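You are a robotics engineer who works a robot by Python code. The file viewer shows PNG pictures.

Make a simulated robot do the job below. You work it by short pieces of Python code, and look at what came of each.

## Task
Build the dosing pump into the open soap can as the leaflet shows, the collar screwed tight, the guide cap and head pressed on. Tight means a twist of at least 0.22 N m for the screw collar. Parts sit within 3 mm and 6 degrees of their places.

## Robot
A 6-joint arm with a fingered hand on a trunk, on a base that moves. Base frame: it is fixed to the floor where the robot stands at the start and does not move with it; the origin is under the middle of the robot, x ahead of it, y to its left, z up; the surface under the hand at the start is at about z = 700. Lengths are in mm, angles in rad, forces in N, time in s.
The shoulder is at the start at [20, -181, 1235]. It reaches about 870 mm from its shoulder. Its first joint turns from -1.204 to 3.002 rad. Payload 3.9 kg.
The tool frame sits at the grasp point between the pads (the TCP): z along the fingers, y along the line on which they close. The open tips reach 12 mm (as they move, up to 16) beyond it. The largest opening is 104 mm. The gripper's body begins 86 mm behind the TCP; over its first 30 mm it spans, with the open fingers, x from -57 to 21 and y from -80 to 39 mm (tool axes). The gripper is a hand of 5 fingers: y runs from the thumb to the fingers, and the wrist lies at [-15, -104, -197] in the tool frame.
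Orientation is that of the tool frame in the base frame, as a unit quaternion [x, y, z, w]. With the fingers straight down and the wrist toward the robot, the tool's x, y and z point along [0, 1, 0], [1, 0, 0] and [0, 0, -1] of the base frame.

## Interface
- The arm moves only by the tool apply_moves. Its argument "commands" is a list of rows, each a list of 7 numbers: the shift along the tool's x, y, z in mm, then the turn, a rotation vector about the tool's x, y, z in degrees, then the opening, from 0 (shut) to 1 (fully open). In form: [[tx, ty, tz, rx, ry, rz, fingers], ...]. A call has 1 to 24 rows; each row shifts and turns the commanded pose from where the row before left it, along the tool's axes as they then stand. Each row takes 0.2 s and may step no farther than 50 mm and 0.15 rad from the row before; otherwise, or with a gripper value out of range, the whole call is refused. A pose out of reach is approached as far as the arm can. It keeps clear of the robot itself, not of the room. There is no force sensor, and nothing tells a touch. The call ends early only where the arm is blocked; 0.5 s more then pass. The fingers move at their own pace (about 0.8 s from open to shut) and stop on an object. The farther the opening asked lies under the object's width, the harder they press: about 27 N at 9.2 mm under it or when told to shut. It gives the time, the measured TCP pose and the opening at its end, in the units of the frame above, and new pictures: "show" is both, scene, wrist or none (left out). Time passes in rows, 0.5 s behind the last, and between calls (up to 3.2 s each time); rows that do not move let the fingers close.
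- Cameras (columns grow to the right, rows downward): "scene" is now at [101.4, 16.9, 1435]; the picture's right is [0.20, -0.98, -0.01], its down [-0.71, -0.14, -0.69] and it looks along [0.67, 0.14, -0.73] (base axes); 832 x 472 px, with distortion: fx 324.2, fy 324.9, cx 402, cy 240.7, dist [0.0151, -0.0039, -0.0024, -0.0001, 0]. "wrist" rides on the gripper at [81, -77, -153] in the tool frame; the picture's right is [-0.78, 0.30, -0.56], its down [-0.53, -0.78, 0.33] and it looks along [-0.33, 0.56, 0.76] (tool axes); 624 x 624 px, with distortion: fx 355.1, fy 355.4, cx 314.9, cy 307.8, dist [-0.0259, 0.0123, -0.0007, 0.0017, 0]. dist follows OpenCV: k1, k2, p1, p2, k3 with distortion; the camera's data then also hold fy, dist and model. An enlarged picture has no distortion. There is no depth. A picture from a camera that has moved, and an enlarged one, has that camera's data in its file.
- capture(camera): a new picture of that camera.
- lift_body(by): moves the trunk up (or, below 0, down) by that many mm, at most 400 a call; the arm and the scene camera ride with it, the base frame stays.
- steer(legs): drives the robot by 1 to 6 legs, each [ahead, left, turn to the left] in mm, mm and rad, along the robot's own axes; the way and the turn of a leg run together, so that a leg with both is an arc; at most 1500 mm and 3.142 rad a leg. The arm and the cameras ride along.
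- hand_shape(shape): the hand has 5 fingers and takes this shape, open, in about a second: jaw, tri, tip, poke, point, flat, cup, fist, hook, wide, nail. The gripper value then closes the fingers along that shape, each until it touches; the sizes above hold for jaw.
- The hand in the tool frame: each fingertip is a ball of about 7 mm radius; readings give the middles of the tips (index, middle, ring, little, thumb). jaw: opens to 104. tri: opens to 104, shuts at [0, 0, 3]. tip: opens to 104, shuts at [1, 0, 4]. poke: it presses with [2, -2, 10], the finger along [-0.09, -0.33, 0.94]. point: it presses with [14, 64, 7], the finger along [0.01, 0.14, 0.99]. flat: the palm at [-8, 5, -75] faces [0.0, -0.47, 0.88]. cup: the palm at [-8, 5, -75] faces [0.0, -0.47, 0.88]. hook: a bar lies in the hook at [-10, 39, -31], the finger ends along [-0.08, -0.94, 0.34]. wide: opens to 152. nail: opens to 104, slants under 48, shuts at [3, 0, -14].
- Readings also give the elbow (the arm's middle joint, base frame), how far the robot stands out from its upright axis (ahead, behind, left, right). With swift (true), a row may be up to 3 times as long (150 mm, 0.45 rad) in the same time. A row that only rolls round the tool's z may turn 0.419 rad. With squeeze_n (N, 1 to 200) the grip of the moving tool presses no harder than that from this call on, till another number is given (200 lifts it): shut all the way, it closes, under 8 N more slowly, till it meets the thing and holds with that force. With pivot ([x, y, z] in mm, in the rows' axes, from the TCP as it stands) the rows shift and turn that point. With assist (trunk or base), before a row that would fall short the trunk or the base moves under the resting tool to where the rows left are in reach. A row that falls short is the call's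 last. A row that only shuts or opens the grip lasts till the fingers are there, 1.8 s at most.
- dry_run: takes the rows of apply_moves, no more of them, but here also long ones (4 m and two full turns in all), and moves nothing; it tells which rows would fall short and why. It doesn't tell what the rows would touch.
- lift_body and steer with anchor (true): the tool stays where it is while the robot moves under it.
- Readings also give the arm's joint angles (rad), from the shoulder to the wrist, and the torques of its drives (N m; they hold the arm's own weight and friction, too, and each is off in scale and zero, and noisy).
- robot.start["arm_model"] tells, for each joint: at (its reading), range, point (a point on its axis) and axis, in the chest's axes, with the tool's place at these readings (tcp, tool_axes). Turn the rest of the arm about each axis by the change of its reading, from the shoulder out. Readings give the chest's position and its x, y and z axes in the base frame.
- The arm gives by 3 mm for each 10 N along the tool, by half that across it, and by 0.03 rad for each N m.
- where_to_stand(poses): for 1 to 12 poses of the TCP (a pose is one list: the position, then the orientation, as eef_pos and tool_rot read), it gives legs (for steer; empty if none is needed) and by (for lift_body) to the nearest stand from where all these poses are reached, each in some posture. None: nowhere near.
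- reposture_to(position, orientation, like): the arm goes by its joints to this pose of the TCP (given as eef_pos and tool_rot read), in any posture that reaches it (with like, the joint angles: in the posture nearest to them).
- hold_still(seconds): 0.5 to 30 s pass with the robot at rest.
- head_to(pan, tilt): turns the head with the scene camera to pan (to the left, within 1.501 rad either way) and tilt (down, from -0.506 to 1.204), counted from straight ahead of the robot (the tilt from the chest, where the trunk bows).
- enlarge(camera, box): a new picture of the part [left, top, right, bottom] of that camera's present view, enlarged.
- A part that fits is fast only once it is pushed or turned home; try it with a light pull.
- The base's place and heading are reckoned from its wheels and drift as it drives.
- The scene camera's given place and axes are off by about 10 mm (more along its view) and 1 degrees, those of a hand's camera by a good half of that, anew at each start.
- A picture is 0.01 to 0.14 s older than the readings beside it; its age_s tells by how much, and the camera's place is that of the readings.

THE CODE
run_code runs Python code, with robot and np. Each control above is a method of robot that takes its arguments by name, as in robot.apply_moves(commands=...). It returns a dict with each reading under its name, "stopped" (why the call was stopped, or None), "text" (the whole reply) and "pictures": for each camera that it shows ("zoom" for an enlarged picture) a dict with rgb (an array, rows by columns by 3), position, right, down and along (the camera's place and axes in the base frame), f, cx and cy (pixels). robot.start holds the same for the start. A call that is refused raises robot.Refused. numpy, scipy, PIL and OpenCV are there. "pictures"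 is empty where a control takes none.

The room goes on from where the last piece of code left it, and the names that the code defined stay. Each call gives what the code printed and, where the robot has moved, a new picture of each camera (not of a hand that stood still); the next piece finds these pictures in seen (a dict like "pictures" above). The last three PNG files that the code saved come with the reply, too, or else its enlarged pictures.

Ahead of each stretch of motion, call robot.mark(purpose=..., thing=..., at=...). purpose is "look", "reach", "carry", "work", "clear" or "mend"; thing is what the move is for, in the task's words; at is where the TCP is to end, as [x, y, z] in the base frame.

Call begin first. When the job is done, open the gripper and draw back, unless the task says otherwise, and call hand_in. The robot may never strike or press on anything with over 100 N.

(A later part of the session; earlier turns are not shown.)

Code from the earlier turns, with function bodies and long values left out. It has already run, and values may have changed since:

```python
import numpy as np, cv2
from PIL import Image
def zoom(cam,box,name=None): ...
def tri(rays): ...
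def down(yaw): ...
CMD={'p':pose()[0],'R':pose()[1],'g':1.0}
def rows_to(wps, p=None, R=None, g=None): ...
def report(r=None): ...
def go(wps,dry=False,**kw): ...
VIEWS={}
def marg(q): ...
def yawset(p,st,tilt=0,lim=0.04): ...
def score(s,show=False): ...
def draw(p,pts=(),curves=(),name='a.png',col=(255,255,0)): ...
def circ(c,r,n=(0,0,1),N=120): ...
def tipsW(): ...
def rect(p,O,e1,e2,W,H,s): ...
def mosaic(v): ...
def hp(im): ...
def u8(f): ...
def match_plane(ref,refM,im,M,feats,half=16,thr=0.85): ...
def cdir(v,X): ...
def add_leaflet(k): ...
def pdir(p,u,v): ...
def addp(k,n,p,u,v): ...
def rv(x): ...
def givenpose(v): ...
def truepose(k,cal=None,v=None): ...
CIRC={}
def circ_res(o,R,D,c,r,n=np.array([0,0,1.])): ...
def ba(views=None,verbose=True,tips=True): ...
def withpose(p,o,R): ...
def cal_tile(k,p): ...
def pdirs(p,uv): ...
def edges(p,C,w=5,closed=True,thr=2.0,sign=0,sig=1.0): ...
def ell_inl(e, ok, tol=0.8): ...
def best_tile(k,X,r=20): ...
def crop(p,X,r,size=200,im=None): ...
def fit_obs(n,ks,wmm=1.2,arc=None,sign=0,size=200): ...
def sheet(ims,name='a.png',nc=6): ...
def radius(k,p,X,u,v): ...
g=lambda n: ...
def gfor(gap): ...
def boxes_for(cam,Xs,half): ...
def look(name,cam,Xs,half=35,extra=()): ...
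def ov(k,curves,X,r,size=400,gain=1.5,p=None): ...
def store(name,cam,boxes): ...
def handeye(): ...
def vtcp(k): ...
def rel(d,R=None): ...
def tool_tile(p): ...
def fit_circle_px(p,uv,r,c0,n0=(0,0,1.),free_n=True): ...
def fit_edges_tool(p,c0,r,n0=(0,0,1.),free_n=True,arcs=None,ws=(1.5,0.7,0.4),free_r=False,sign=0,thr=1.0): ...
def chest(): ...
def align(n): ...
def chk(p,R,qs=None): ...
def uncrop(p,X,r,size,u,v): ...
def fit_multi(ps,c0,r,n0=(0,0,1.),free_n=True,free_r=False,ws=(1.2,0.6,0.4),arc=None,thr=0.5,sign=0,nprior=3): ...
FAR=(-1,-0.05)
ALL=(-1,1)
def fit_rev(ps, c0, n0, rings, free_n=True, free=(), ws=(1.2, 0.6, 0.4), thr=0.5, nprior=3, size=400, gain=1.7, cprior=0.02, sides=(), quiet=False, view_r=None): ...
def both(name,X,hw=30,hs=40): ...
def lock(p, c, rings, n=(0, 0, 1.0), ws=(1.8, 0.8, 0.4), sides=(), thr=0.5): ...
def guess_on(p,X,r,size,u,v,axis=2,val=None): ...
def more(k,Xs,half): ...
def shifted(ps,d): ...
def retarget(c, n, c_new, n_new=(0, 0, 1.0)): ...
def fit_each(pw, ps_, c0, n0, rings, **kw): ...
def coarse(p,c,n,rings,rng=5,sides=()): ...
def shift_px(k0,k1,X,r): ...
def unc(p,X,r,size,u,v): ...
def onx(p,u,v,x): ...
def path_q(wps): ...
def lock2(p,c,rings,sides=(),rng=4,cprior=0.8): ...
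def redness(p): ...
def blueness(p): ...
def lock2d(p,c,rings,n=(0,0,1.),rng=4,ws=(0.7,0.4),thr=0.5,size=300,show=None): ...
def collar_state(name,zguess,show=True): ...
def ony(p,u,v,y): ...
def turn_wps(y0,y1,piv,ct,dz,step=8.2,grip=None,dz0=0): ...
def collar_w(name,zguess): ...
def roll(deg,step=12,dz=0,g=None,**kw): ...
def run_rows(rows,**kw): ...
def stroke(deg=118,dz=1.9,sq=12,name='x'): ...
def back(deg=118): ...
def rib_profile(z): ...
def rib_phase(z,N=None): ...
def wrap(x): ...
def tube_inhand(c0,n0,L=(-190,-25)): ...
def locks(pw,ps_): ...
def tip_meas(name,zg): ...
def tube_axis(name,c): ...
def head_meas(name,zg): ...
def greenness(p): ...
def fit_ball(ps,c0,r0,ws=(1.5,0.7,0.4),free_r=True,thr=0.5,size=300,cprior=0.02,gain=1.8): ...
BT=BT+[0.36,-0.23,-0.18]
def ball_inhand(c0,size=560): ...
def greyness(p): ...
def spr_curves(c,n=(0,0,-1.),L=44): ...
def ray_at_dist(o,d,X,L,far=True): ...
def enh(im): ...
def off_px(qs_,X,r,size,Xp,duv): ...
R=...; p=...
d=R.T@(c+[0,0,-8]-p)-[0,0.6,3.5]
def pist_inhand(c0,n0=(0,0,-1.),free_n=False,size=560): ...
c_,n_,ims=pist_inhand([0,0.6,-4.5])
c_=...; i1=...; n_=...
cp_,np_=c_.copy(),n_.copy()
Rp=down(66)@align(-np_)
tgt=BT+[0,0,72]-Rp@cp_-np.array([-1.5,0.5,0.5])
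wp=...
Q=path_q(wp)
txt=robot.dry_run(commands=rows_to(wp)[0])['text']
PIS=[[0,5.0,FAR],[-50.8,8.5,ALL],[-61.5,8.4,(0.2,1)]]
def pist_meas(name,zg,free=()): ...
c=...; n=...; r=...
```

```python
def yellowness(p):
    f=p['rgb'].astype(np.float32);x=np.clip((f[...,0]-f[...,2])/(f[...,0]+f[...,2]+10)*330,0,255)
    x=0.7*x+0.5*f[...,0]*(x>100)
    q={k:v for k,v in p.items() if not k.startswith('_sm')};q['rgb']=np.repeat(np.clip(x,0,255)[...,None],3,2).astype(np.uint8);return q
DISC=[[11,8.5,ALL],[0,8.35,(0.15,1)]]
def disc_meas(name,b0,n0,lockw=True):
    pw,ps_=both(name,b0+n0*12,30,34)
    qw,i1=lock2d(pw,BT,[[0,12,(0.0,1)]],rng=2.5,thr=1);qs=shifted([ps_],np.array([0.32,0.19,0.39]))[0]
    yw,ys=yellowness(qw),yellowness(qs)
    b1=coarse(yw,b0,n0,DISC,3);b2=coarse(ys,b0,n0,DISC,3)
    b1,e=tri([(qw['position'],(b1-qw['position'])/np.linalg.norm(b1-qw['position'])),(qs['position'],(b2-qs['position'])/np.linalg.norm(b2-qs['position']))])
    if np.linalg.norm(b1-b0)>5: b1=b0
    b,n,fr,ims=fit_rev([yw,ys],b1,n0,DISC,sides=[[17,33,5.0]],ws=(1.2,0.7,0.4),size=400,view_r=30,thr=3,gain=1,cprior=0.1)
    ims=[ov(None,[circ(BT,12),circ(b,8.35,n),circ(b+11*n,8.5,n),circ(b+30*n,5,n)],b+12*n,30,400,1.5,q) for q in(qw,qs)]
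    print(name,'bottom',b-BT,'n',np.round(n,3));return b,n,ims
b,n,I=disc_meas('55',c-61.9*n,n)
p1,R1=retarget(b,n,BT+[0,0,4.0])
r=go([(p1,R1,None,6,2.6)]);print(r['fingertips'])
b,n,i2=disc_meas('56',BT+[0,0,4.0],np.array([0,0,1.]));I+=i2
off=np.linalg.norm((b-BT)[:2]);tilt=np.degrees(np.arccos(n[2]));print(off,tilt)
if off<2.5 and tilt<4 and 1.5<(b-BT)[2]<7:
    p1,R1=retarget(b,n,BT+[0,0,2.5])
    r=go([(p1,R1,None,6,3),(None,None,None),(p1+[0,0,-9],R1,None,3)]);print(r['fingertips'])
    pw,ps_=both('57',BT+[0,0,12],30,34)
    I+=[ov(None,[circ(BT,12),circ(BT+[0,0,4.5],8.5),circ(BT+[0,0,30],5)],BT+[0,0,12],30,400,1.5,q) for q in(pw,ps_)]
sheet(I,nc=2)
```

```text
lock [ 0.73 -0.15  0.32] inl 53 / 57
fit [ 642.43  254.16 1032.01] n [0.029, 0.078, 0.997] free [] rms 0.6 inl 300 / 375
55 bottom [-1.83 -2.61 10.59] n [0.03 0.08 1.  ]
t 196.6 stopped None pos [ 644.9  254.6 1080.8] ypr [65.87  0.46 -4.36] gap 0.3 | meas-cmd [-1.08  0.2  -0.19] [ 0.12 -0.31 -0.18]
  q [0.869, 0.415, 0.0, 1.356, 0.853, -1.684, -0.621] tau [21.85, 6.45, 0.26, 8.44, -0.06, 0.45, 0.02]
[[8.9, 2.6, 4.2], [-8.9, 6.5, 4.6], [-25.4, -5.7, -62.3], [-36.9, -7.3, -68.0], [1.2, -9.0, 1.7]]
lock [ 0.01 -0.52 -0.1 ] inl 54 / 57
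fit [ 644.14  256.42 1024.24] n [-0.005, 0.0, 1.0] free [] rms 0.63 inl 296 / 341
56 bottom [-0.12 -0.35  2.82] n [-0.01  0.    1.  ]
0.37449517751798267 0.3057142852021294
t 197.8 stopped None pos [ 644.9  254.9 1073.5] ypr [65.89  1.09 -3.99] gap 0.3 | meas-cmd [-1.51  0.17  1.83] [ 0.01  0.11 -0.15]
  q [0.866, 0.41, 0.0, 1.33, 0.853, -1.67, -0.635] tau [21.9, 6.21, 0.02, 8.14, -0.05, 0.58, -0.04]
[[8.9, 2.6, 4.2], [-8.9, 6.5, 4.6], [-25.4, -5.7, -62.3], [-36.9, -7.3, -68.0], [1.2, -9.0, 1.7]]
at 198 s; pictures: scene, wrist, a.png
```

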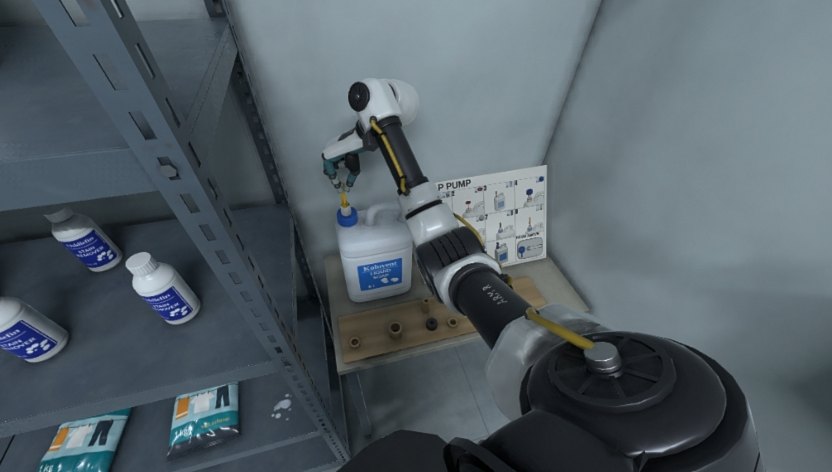

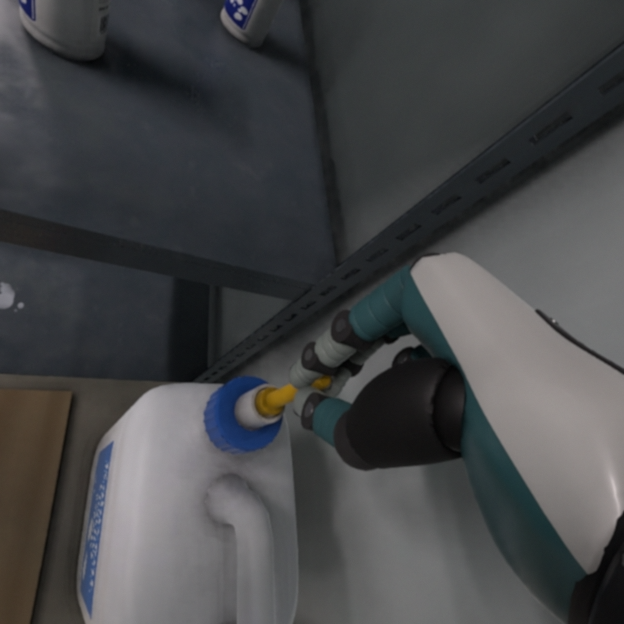

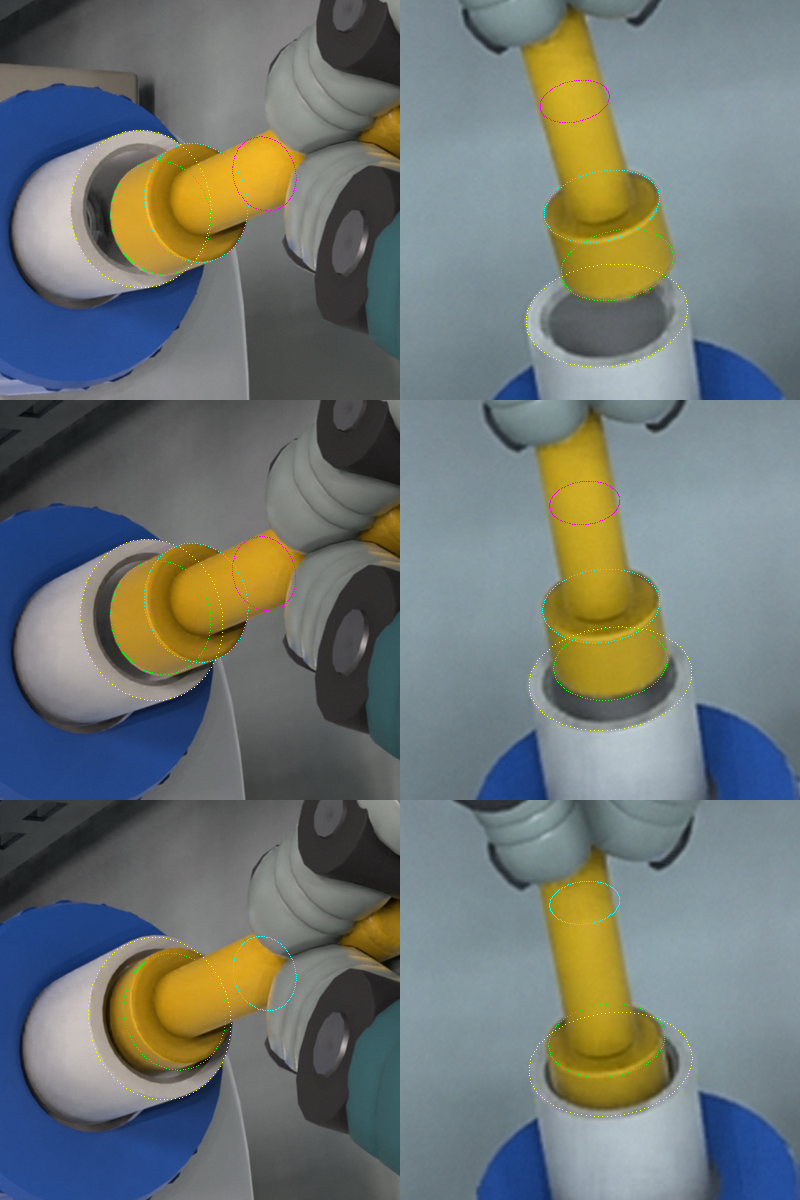

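```python
import inspect
print(report())
print(CMD)
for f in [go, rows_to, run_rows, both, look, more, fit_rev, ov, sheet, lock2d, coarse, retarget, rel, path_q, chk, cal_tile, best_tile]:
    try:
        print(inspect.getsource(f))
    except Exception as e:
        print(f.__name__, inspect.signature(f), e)
```

```text
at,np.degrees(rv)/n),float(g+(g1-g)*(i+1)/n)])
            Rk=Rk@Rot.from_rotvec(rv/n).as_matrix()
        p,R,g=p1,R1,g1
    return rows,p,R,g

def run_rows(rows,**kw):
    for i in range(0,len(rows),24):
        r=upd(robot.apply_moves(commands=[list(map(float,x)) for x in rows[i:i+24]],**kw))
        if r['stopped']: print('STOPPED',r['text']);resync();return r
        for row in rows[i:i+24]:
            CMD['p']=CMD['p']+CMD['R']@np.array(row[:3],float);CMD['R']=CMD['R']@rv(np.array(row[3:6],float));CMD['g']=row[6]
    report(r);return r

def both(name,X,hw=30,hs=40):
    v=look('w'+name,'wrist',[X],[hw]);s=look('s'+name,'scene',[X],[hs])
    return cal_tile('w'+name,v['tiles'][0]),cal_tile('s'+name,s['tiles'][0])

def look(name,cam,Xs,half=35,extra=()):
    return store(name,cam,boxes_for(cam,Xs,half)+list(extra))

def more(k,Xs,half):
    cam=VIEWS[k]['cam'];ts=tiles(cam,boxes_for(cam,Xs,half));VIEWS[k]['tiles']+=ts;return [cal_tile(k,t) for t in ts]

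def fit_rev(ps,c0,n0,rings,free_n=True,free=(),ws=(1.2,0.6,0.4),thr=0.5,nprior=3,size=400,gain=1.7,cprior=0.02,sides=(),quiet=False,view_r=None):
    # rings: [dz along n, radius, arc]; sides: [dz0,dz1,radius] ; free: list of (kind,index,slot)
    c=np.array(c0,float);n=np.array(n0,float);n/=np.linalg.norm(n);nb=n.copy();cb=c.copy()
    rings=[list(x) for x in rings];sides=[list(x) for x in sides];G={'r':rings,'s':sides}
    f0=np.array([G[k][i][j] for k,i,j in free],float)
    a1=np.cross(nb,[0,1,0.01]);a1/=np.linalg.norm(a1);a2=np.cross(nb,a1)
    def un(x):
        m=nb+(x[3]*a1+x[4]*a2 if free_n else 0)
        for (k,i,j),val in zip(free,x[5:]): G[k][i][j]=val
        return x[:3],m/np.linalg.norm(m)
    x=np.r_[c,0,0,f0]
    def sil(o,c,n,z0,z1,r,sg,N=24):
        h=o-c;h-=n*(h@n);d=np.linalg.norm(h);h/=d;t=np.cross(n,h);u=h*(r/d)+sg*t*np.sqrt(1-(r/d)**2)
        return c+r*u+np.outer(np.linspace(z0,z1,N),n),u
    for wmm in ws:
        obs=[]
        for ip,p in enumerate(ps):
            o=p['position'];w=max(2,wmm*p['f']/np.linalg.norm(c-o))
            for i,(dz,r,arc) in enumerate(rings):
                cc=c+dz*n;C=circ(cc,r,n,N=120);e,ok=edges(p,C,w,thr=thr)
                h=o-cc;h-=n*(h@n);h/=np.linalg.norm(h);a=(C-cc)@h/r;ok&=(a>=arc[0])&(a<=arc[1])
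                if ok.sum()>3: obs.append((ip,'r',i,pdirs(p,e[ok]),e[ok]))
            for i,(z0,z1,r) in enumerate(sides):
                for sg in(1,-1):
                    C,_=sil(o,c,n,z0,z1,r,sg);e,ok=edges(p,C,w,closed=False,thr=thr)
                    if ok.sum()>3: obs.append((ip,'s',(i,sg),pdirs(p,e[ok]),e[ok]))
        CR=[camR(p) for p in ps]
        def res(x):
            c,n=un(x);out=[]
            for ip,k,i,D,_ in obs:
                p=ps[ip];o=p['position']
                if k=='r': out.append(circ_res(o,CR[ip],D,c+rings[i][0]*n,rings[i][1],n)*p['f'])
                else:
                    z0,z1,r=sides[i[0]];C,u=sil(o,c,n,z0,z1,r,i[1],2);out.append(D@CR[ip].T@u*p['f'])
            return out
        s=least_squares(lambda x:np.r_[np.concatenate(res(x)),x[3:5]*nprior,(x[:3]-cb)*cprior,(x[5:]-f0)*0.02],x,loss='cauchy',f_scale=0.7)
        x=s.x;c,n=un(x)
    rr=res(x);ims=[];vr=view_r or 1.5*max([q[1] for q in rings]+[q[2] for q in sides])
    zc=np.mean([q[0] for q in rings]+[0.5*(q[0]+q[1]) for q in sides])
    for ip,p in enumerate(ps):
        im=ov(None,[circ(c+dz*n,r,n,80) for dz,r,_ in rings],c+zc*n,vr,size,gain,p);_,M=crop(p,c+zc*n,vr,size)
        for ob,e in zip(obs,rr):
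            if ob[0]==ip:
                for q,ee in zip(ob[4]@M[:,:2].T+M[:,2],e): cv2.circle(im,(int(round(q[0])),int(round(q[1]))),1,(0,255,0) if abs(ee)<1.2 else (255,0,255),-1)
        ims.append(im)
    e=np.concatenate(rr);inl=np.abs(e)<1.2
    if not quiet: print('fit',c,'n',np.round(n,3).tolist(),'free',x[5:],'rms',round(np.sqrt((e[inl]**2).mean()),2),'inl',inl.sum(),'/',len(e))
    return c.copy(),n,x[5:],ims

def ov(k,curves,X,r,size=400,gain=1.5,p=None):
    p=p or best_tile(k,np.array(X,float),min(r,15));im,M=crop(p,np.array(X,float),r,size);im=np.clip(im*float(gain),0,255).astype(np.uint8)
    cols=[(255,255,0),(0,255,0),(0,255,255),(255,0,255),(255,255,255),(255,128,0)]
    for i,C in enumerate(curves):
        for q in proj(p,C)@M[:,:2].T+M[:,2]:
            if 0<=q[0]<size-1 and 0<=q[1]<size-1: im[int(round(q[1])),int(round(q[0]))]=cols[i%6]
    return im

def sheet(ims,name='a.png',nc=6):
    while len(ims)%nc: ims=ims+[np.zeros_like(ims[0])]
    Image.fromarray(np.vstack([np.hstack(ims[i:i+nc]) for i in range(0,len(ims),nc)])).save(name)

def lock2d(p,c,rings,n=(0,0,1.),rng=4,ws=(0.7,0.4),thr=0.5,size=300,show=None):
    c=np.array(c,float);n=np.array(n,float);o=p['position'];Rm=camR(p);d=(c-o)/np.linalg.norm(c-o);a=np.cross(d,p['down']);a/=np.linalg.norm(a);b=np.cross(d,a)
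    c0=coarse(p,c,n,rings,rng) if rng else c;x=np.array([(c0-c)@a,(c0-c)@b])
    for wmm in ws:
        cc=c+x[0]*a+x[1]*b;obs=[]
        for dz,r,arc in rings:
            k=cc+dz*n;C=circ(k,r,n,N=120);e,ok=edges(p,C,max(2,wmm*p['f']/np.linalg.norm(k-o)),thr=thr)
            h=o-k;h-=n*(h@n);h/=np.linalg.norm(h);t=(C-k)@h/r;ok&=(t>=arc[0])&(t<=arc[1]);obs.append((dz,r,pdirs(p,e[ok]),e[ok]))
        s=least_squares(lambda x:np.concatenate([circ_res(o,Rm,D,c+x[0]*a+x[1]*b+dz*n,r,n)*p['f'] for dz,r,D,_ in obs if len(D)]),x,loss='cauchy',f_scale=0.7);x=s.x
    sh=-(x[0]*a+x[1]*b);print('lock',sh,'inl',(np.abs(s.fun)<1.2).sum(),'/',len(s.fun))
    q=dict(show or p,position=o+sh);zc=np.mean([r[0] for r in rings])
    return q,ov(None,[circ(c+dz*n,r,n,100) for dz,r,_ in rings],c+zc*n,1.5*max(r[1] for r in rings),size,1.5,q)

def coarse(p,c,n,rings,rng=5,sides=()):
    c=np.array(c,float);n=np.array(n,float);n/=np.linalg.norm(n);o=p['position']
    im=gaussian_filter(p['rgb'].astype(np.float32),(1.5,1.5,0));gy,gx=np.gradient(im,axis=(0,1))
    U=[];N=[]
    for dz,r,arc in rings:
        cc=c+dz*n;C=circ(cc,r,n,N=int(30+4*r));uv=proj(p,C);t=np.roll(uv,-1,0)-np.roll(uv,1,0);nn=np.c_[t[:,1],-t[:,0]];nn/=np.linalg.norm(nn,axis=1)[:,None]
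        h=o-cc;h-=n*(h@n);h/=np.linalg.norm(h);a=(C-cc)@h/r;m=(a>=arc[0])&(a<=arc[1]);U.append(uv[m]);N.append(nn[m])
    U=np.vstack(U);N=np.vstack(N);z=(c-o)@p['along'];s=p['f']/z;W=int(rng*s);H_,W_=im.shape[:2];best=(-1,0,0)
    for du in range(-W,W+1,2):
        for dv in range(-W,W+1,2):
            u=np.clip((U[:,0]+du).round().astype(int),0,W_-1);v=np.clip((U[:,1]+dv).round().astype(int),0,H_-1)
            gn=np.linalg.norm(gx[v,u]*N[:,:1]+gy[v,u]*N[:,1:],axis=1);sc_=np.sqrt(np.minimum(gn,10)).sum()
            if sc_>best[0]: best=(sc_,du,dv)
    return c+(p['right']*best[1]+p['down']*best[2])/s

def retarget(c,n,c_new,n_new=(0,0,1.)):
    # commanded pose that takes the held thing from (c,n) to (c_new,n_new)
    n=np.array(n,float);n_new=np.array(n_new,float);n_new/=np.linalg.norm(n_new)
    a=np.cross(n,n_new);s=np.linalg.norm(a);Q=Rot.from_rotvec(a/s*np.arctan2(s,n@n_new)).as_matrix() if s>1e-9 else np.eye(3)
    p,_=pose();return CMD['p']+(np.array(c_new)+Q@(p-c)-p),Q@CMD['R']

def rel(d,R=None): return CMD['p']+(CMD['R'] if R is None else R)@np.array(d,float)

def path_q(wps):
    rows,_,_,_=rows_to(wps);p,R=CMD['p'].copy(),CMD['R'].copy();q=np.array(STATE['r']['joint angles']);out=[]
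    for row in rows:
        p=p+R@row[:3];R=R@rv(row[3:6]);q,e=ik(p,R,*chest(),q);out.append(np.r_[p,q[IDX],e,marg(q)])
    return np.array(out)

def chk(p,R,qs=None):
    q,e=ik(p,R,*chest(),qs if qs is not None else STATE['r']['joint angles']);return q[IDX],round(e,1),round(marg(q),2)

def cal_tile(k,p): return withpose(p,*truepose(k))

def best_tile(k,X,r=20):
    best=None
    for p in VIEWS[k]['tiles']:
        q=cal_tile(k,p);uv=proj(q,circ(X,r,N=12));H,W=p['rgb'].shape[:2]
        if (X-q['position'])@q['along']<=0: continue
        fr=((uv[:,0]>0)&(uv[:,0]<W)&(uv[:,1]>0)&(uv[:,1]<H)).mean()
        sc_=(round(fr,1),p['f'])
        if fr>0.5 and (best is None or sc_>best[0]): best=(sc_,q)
at 198 s; pictures: none, as the robot has not moved
```

```python
report();print(CMD)
print(list(VIEWS.keys()))
print(CIRC.keys())
```

```text
t 197.8 stopped None pos [ 644.9  254.9 1073.5] ypr [65.89  1.09 -3.99] gap 0.3 | meas-cmd [-1.51  0.17  1.83] [ 0.01  0.11 -0.15]
  q [0.866, 0.41, 0.0, 1.33, 0.853, -1.67, -0.635] tau [21.9, 6.21, 0.02, 8.14, -0.05, 0.58, -0.04]
{'p': array([ 646.41,  254.73, 1071.67]), 'R': array([[-0.91,  0.41,  0.01],
       [ 0.41,  0.91,  0.07],
       [ 0.02,  0.07, -1.  ]]), 'g': 0.0}
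['w0', 's0', 's1', 'w1', 'w2', 's2', 'w3', 's3', 'w4', 'w5', 'w6', 'w7', 's7', 'w8', 's8', 'w9', 's9', 'w10', 's10', 's11', 'w12', 's12', 'w13', 'w14', 's14', 'w15', 's15', 'w16', 's16', 'w17', 's17', 'w18', 's18', 'w19', 's19', 'w20', 'w21', 'w22', 's22', 'w23', 's23', 'w24', 's24', 'w25', 's25', 'w26', 'w27', 's27', 'w28', 'w29', 'w30', 'w31', 'w32', 's32', 'w33', 's33', 'w34', 's35', 'w35', 'w36', 's36', 'w37', 's37', 'w38', 's38', 'w39', 's39', 'w40', 's40', 'w41', 's41', 'w42', 's42', 'w43', 'w44', 'w45', 's45', 'w46', 'w47', 'w48', 'w49', 's49', 'w50', 's50', 'w51', 's51', 'w52', 's52', 'w53', 'w54', 's54', 'w55', 's55', 'w56', 's56', 'w57', 's57']
dict_keys(['neckI', 'neckO', 'gasO', 'gasI', 'bodyO', 'bodyI', 'capI', 'capO', 'headO', 'pistO'])
at 198 s; pictures: none, as the robot has not moved
```

```python
pw_,ps_=both('58',BT+[0,0,15],40,55)
sheet([ov(None,[circ(BT,12,N=80)],BT+[0,0,15],45,500,1.5,pw_),ov(None,[circ(BT,12,N=80)],BT+[0,0,15],55,500,1.5,ps_)],'a.png',2)
```

```text
at 198 s; pictures: a.png
```

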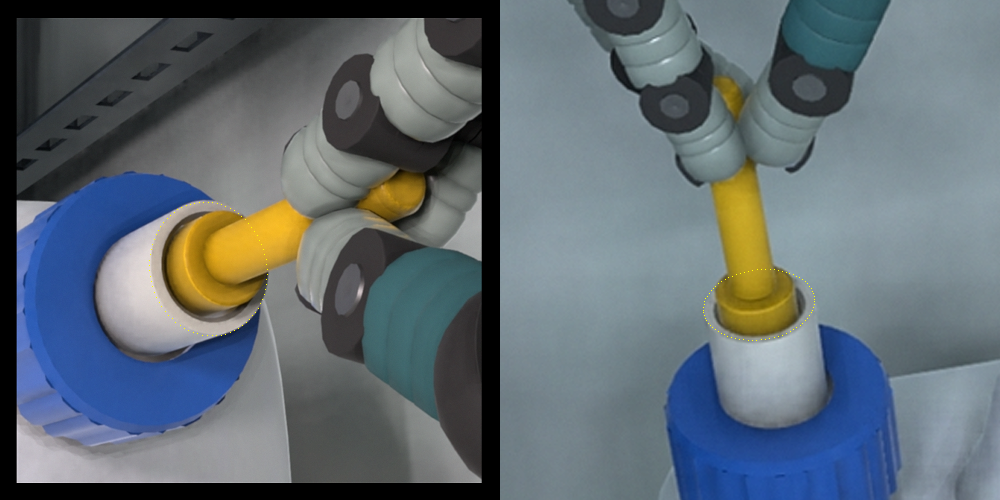

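```python
p1=CMD['p']+[0,0,-29]
robot.mark(purpose='carry',thing='piston into the pump body',at=[float(x) for x in p1])
go([(p1,None,0,8)])
pw_,ps_=both('59',BT+[0,0,10],40,55)
sheet([ov(None,[circ(BT,12,N=80)],BT+[0,0,10],40,500,1.5,pw_),ov(None,[circ(BT,12,N=80)],BT+[0,0,10],45,500,1.5,ps_)],'a.png',2)
```

```text
t 199.0 stopped None pos [ 644.6  255.9 1045.3] ypr [66.    0.91 -4.26] gap 0.4 | meas-cmd [-1.81  1.17  2.63] [ 0.19 -0.17 -0.05]
  q [0.822, 0.405, 0.0, 1.314, 0.85, -1.618, -0.667] tau [19.55, 6.29, -0.09, 7.06, -0.09, 0.38, -0.12]
at 199 s; pictures: scene, wrist, a.png
```

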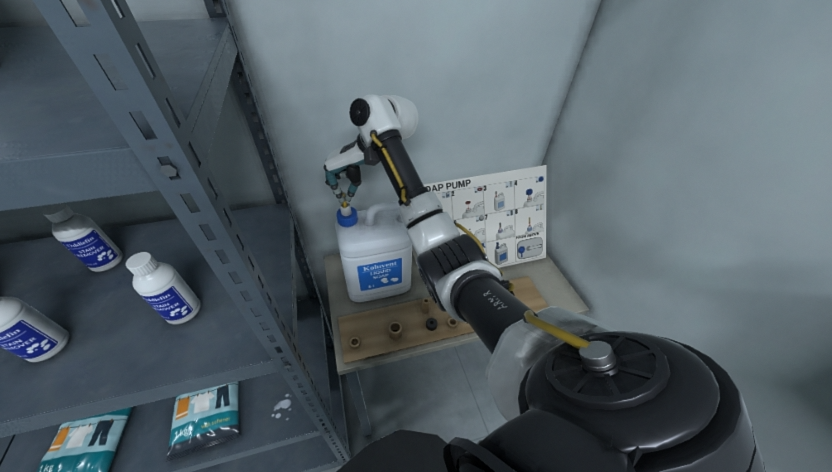

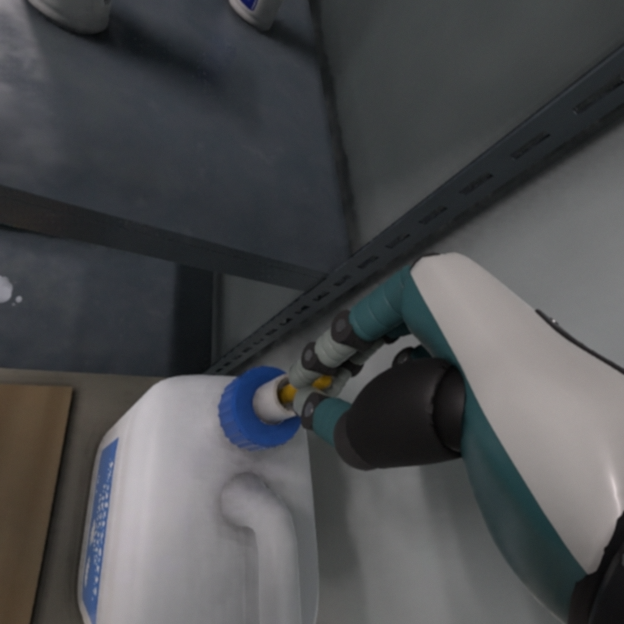

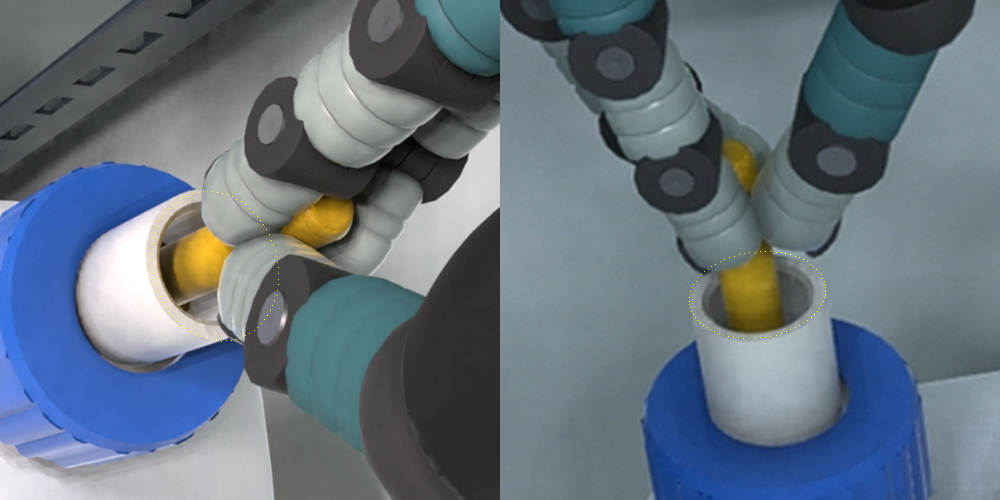

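```python
p1=CMD['p']+[0.4,0,-3]
go([(p1,None,0,8)])
p2=p1+[0,0,36]
robot.mark(purpose='clear',thing='piston',at=[float(x) for x in p2])
go([(None,None,0.27,8),(p2,None,0.33,14)])
pw_,ps_=both('60',BT+[0,0,10],40,55)
sheet([ov(None,[circ(BT,12,N=80)],BT+[0,0,10],40,500,1.5,pw_),ov(None,[circ(BT,12,N=80)],BT+[0,0,10],45,500,1.5,ps_)],'a.png',2)
```

```text
t 199.5 stopped None pos [ 646.4  255.9 1043.1] ypr [66.    0.91 -4.26] gap 0.4 | meas-cmd [-0.41  1.17  3.43] [ 0.19 -0.17 -0.05]
  q [0.824, 0.403, 0.0, 1.304, 0.848, -1.613, -0.674] tau [18.8, 5.05, 0.28, 5.9, -0.25, 0.24, -0.12]
t 201.3 stopped None pos [ 644.8  256.8 1076.1] ypr [65.88  0.91 -4.26] gap 34.4 | meas-cmd [-2.01  2.07  0.43] [ 0.19 -0.16 -0.16]
  q [0.869, 0.412, 0.0, 1.337, 0.853, -1.677, -0.628] tau [22.23, 6.38, 0.06, 7.84, -0.05, 0.38, -0.01]
at 201 s; pictures: scene, wrist, a.png
```

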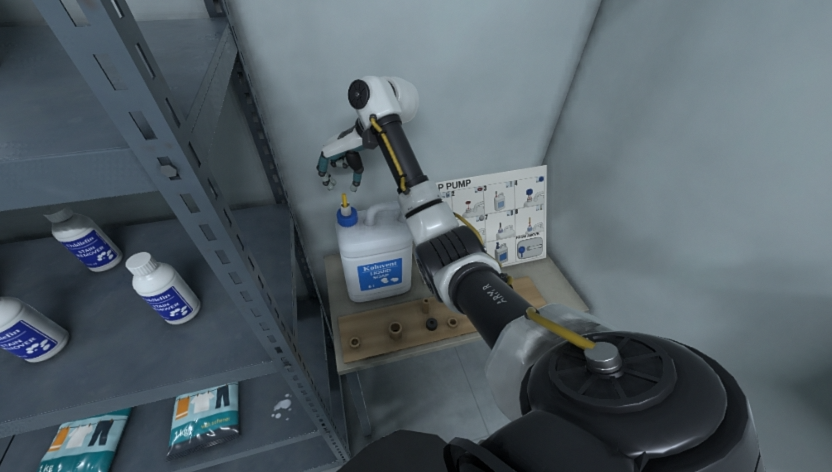

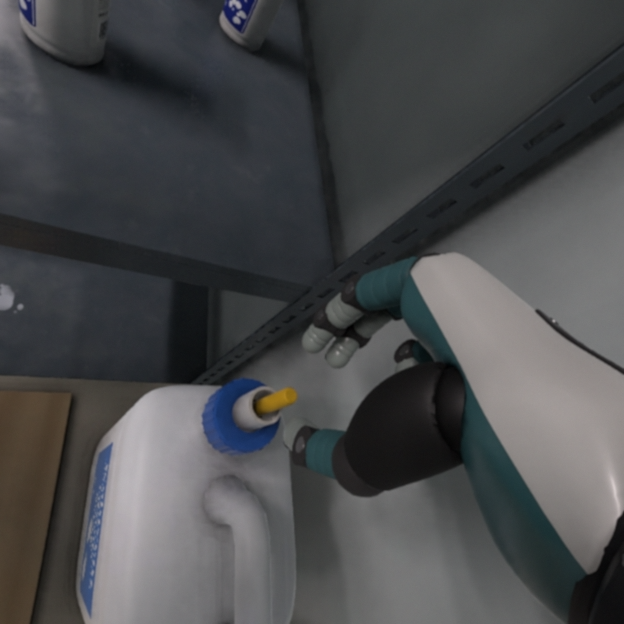

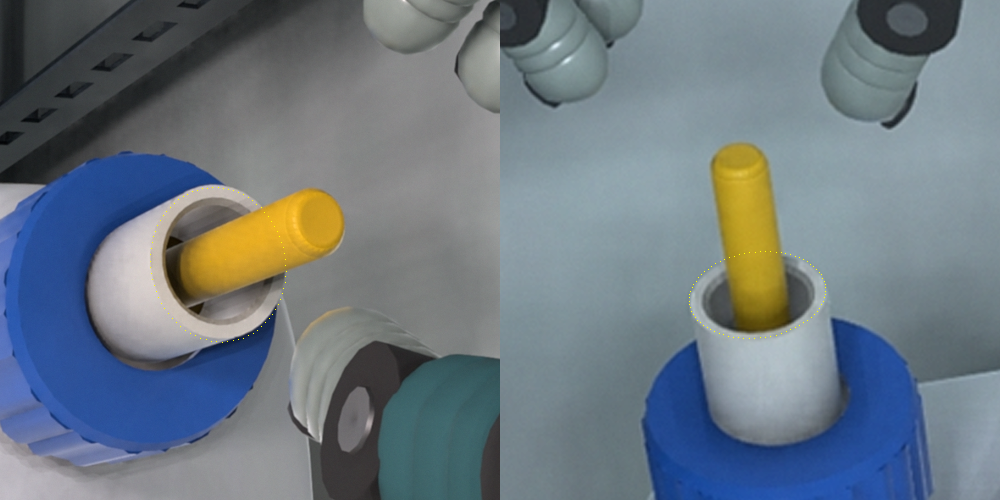

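```python
qw,i1=lock2d(pw_,BT,[[0,12,ALL]],rng=3,thr=0.5)
qs,i2=lock2d(ps_,BT,[[0,12,ALL]],rng=3,thr=0.5)
c,n,fr,ims=fit_rev([qw,qs],BT+[-0.5,0,26],[0,0,1],[[-1.2,5,FAR]],sides=[[-22,-3,5]],ws=(2,1,0.5),view_r=22)
print(c-BT)
sheet([i1,i2],'b.png',2);sheet(ims,'a.png',2)
STEM=(c.copy(),n.copy())
```

```text
lock [ 0.09 -0.48 -0.05] inl 96 / 104
lock [0.32 0.05 0.4 ] inl 69 / 73
fit [ 644.91  256.59 1047.92] n [0.048, 0.009, 0.999] free [] rms 0.45 inl 137 / 166
[ 0.65 -0.18 26.5 ]
at 201 s; pictures: b.png, a.png
```

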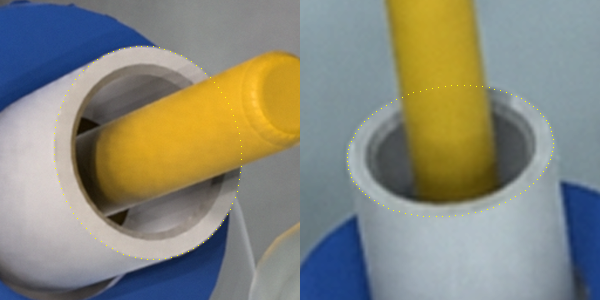

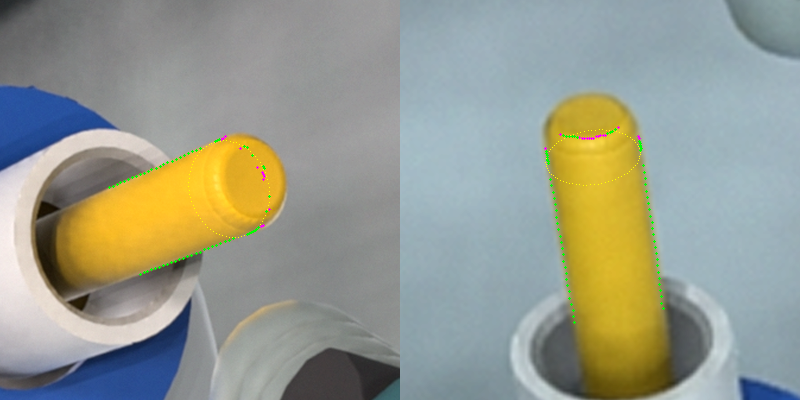

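```python
c,n,fr,ims=fit_rev([qw,qs],BT+[0.7,-0.2,31],[0.04,0,1],[[0,3.6,ALL],[-1.5,5,FAR]],sides=[[-24,-3,5]],ws=(0.8,0.5,0.4),view_r=22,free=[('r',0,1)])
print(c-BT)
STEM=(c.copy(),n.copy())
sheet(ims,'a.png',2)
tw=more('w60',[np.array([644,180,1000.]),np.array([590,190,880.])],[70,90])
ts=more('s60',[np.array([644,170,1000.]),np.array([578,190,830.])],[80,110])
sheet([cv2.resize(np.clip(t['rgb']*1.4,0,255).astype(np.uint8),(600,600)) for t in tw+ts],'b.png',2)
print([t['rgb'].shape for t in tw+ts])
```

```text
fit [ 644.07  256.3  1052.73] n [0.018, 0.0, 1.0] free [3.99] rms 0.51 inl 349 / 398
[-0.19 -0.47 31.31]
[(624, 624, 3), (624, 624, 3), (474, 832, 3), (474, 832, 3)]
at 201 s; pictures: a.png, b.png
```

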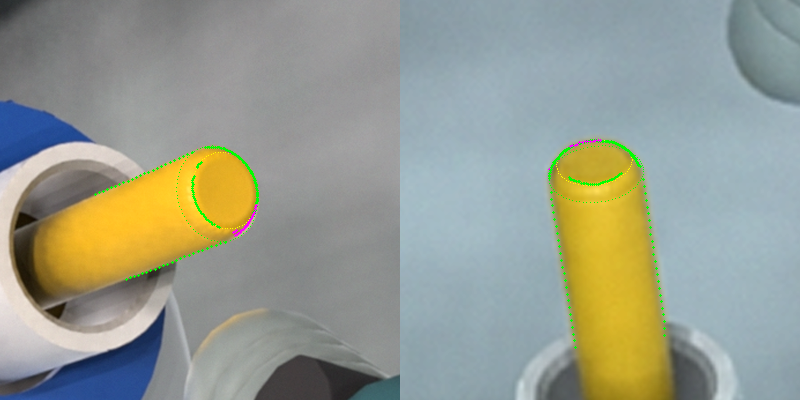

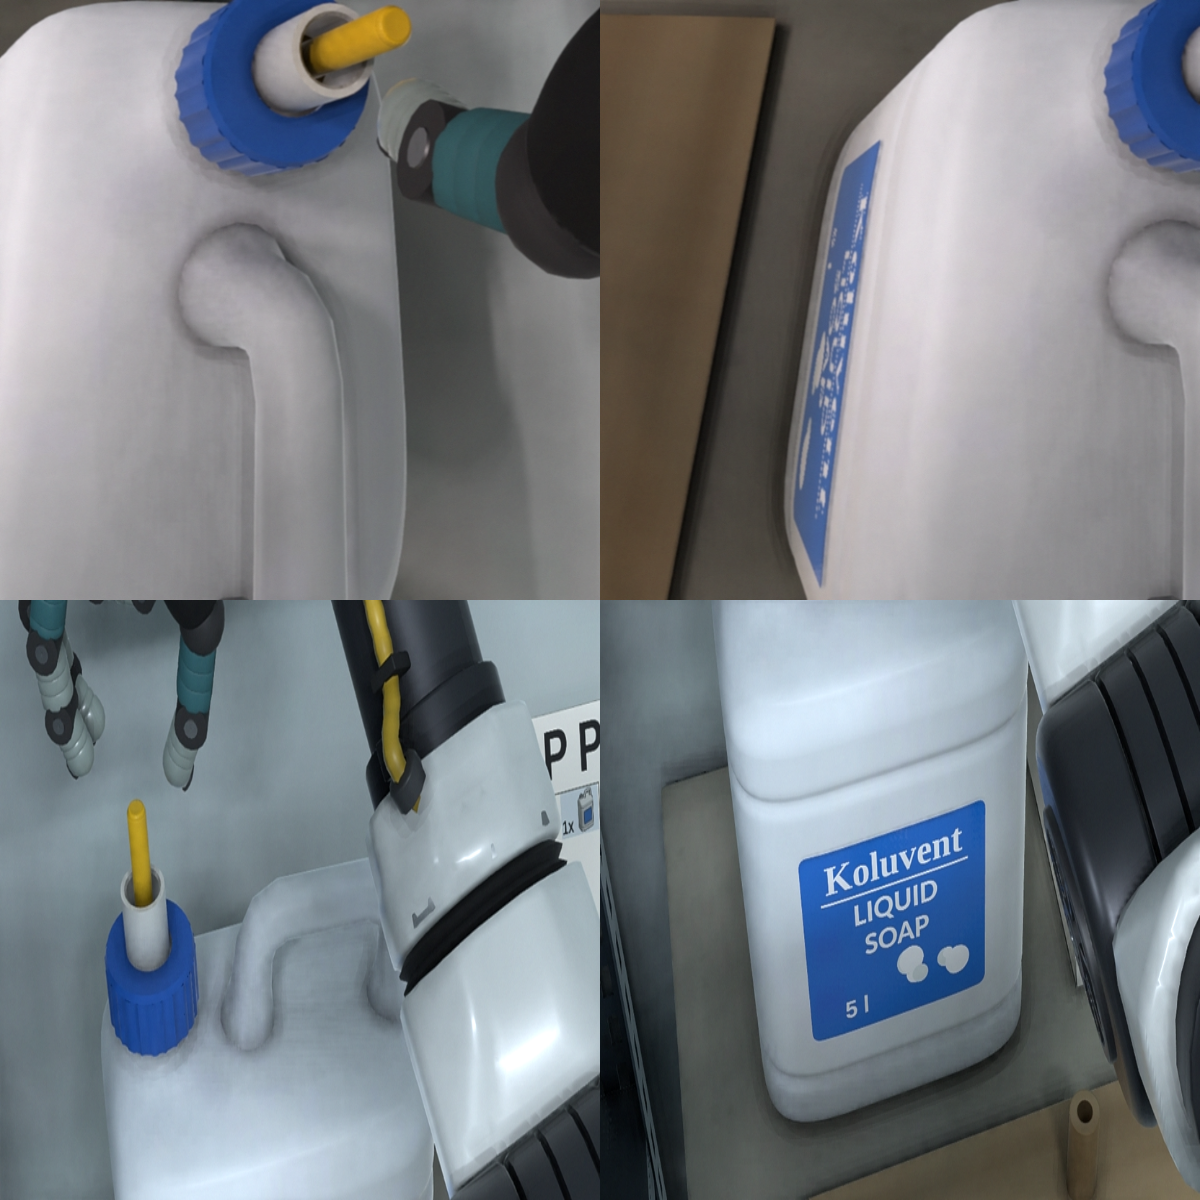

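```python
for k,v in VIEWS.items():
    out=[]
    for i,t in enumerate(v['tiles']):
        H,W=t['rgb'].shape[:2]
        d=t['along']+t['right']*(W/2-t['cx'])/t['f']+t['down']*(H/2-t['cy'])/t['f']
        o=t['position']
        # hit with the leaflet plane x~620
        s=(620-o[0])/d[0] if abs(d[0])>1e-3 else -1
        X=o+s*d
        if s>0 and -300<X[1]<60 and 700<X[2]<980: out.append((i,int(t['f']),X.round().tolist()))
    if out: print(k,out)
import os;print(os.listdir('.'))
```

```text
s1 [(3, 1486, [620.0, 41.0, 864.0]), (5, 1484, [620.0, -114.0, 701.0])]
w1 [(0, 697, [620.0, -126.0, 920.0])]
w2 [(7, 1392, [620.0, -110.0, 966.0])]
s2 [(0, 1803, [620.0, -72.0, 979.0]), (1, 1802, [620.0, -124.0, 704.0])]
s3 [(2, 1803, [620.0, -73.0, 979.0]), (3, 1802, [620.0, -125.0, 704.0])]
s7 [(2, 1921, [620.0, -148.0, 710.0])]
s33 [(0, 1955, [620.0, 45.0, 772.0]), (5, 1941, [620.0, 46.0, 797.0])]
w44 [(3, 814, [620.0, -11.0, 793.0]), (4, 978, [620.0, -157.0, 811.0])]
['now.json', '.link', '.new', 'a.png', '.mark', 'c.png', '.shown', 'n.png', 'printed.txt', 'pics', 'b.png']
at 201 s; pictures: none, as the robot has not moved
```

```python
z1=zoom('scene',[480,205,550,270])
z2=zoom('scene',[480,165,550,225])
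Image.fromarray(np.clip(z1['rgb']*1.3,0,255).astype(np.uint8)).save('a.png')
Image.fromarray(np.clip(z2['rgb']*1.3,0,255).astype(np.uint8)).save('b.png')
t=VIEWS['w44']['tiles']
sheet([np.clip(t[3]['rgb']*1.3,0,255).astype(np.uint8),np.clip(t[4]['rgb']*1.3,0,255).astype(np.uint8)],'c.png',2)
print(len(os.listdir('pics')),sorted(os.listdir('pics'))[:20])
```

```text
1264 ['000_scene.json', '000_scene.png', '000_wrist.json', '000_wrist.png', '001_scene.json', '001_scene.png', '001_wrist.json', '001_wrist.png', '002_zoom.json', '002_zoom.png', '003_zoom.json', '003_zoom.png', '004_zoom.json', '004_zoom.png', '005_zoom.json', '005_zoom.png', '006_zoom.json', '006_zoom.png', '007_zoom.json', '007_zoom.png']
at 201 s; pictures: a.png, b.png, c.png
```

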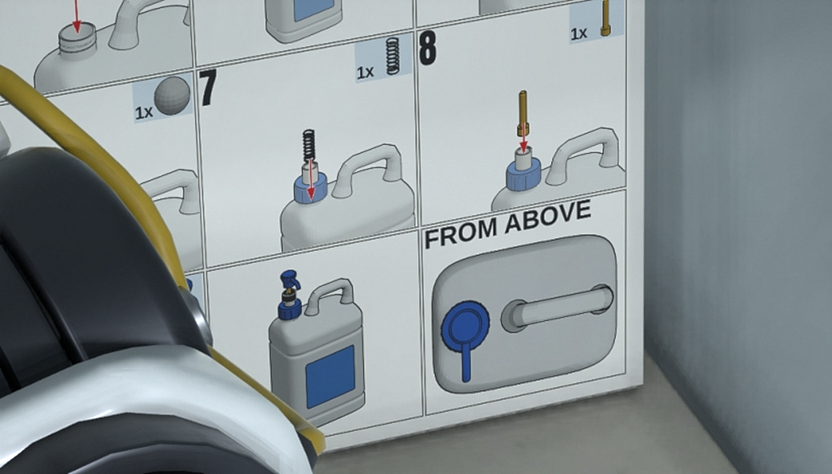

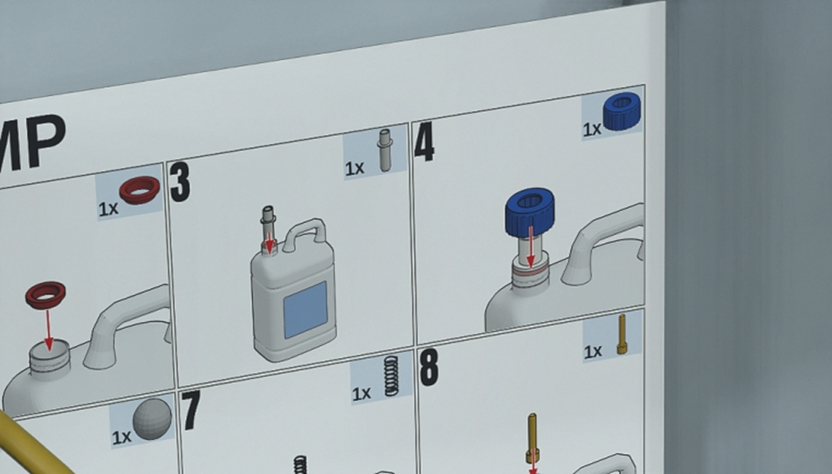

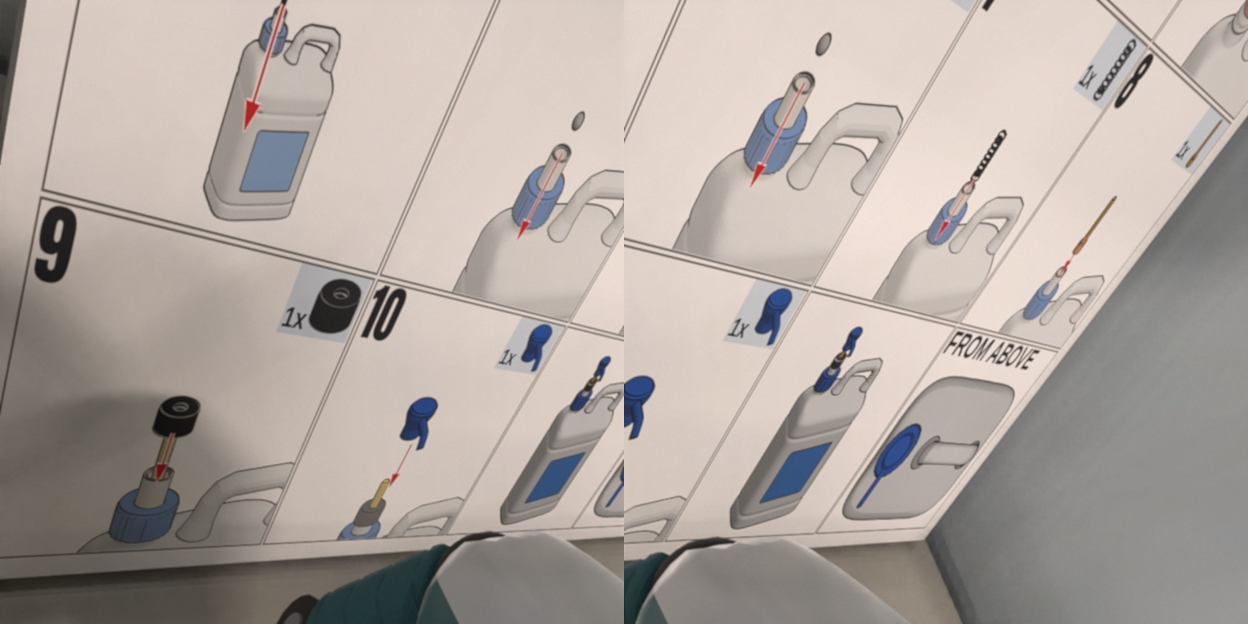

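```python
t=VIEWS['w44']['tiles'][3]['rgb']
src=np.float32([(378,277),(567,326),(447,532),(265,543)])
S=600;A=0.95
dst=np.float32([(S,0),(2*S,0),(2*S,S*A),(S,S*A)])+np.float32([0,20])
Hh=cv2.getPerspectiveTransform(src,dst)
im=cv2.warpPerspective(t,Hh,(3*S,int(S*A)+60),flags=cv2.INTER_CUBIC)
im=np.clip(im*1.4,0,255).astype(np.uint8)
Image.fromarray(im).save('a.png')
sheet([cv2.resize(im[250:600,230:430],None,fx=3,fy=3,interpolation=cv2.INTER_CUBIC),cv2.resize(im[250:600,780:980],None,fx=3,fy=3,interpolation=cv2.INTER_CUBIC)],'b.png',2)
```

```text
at 201 s; pictures: a.png, b.png
```

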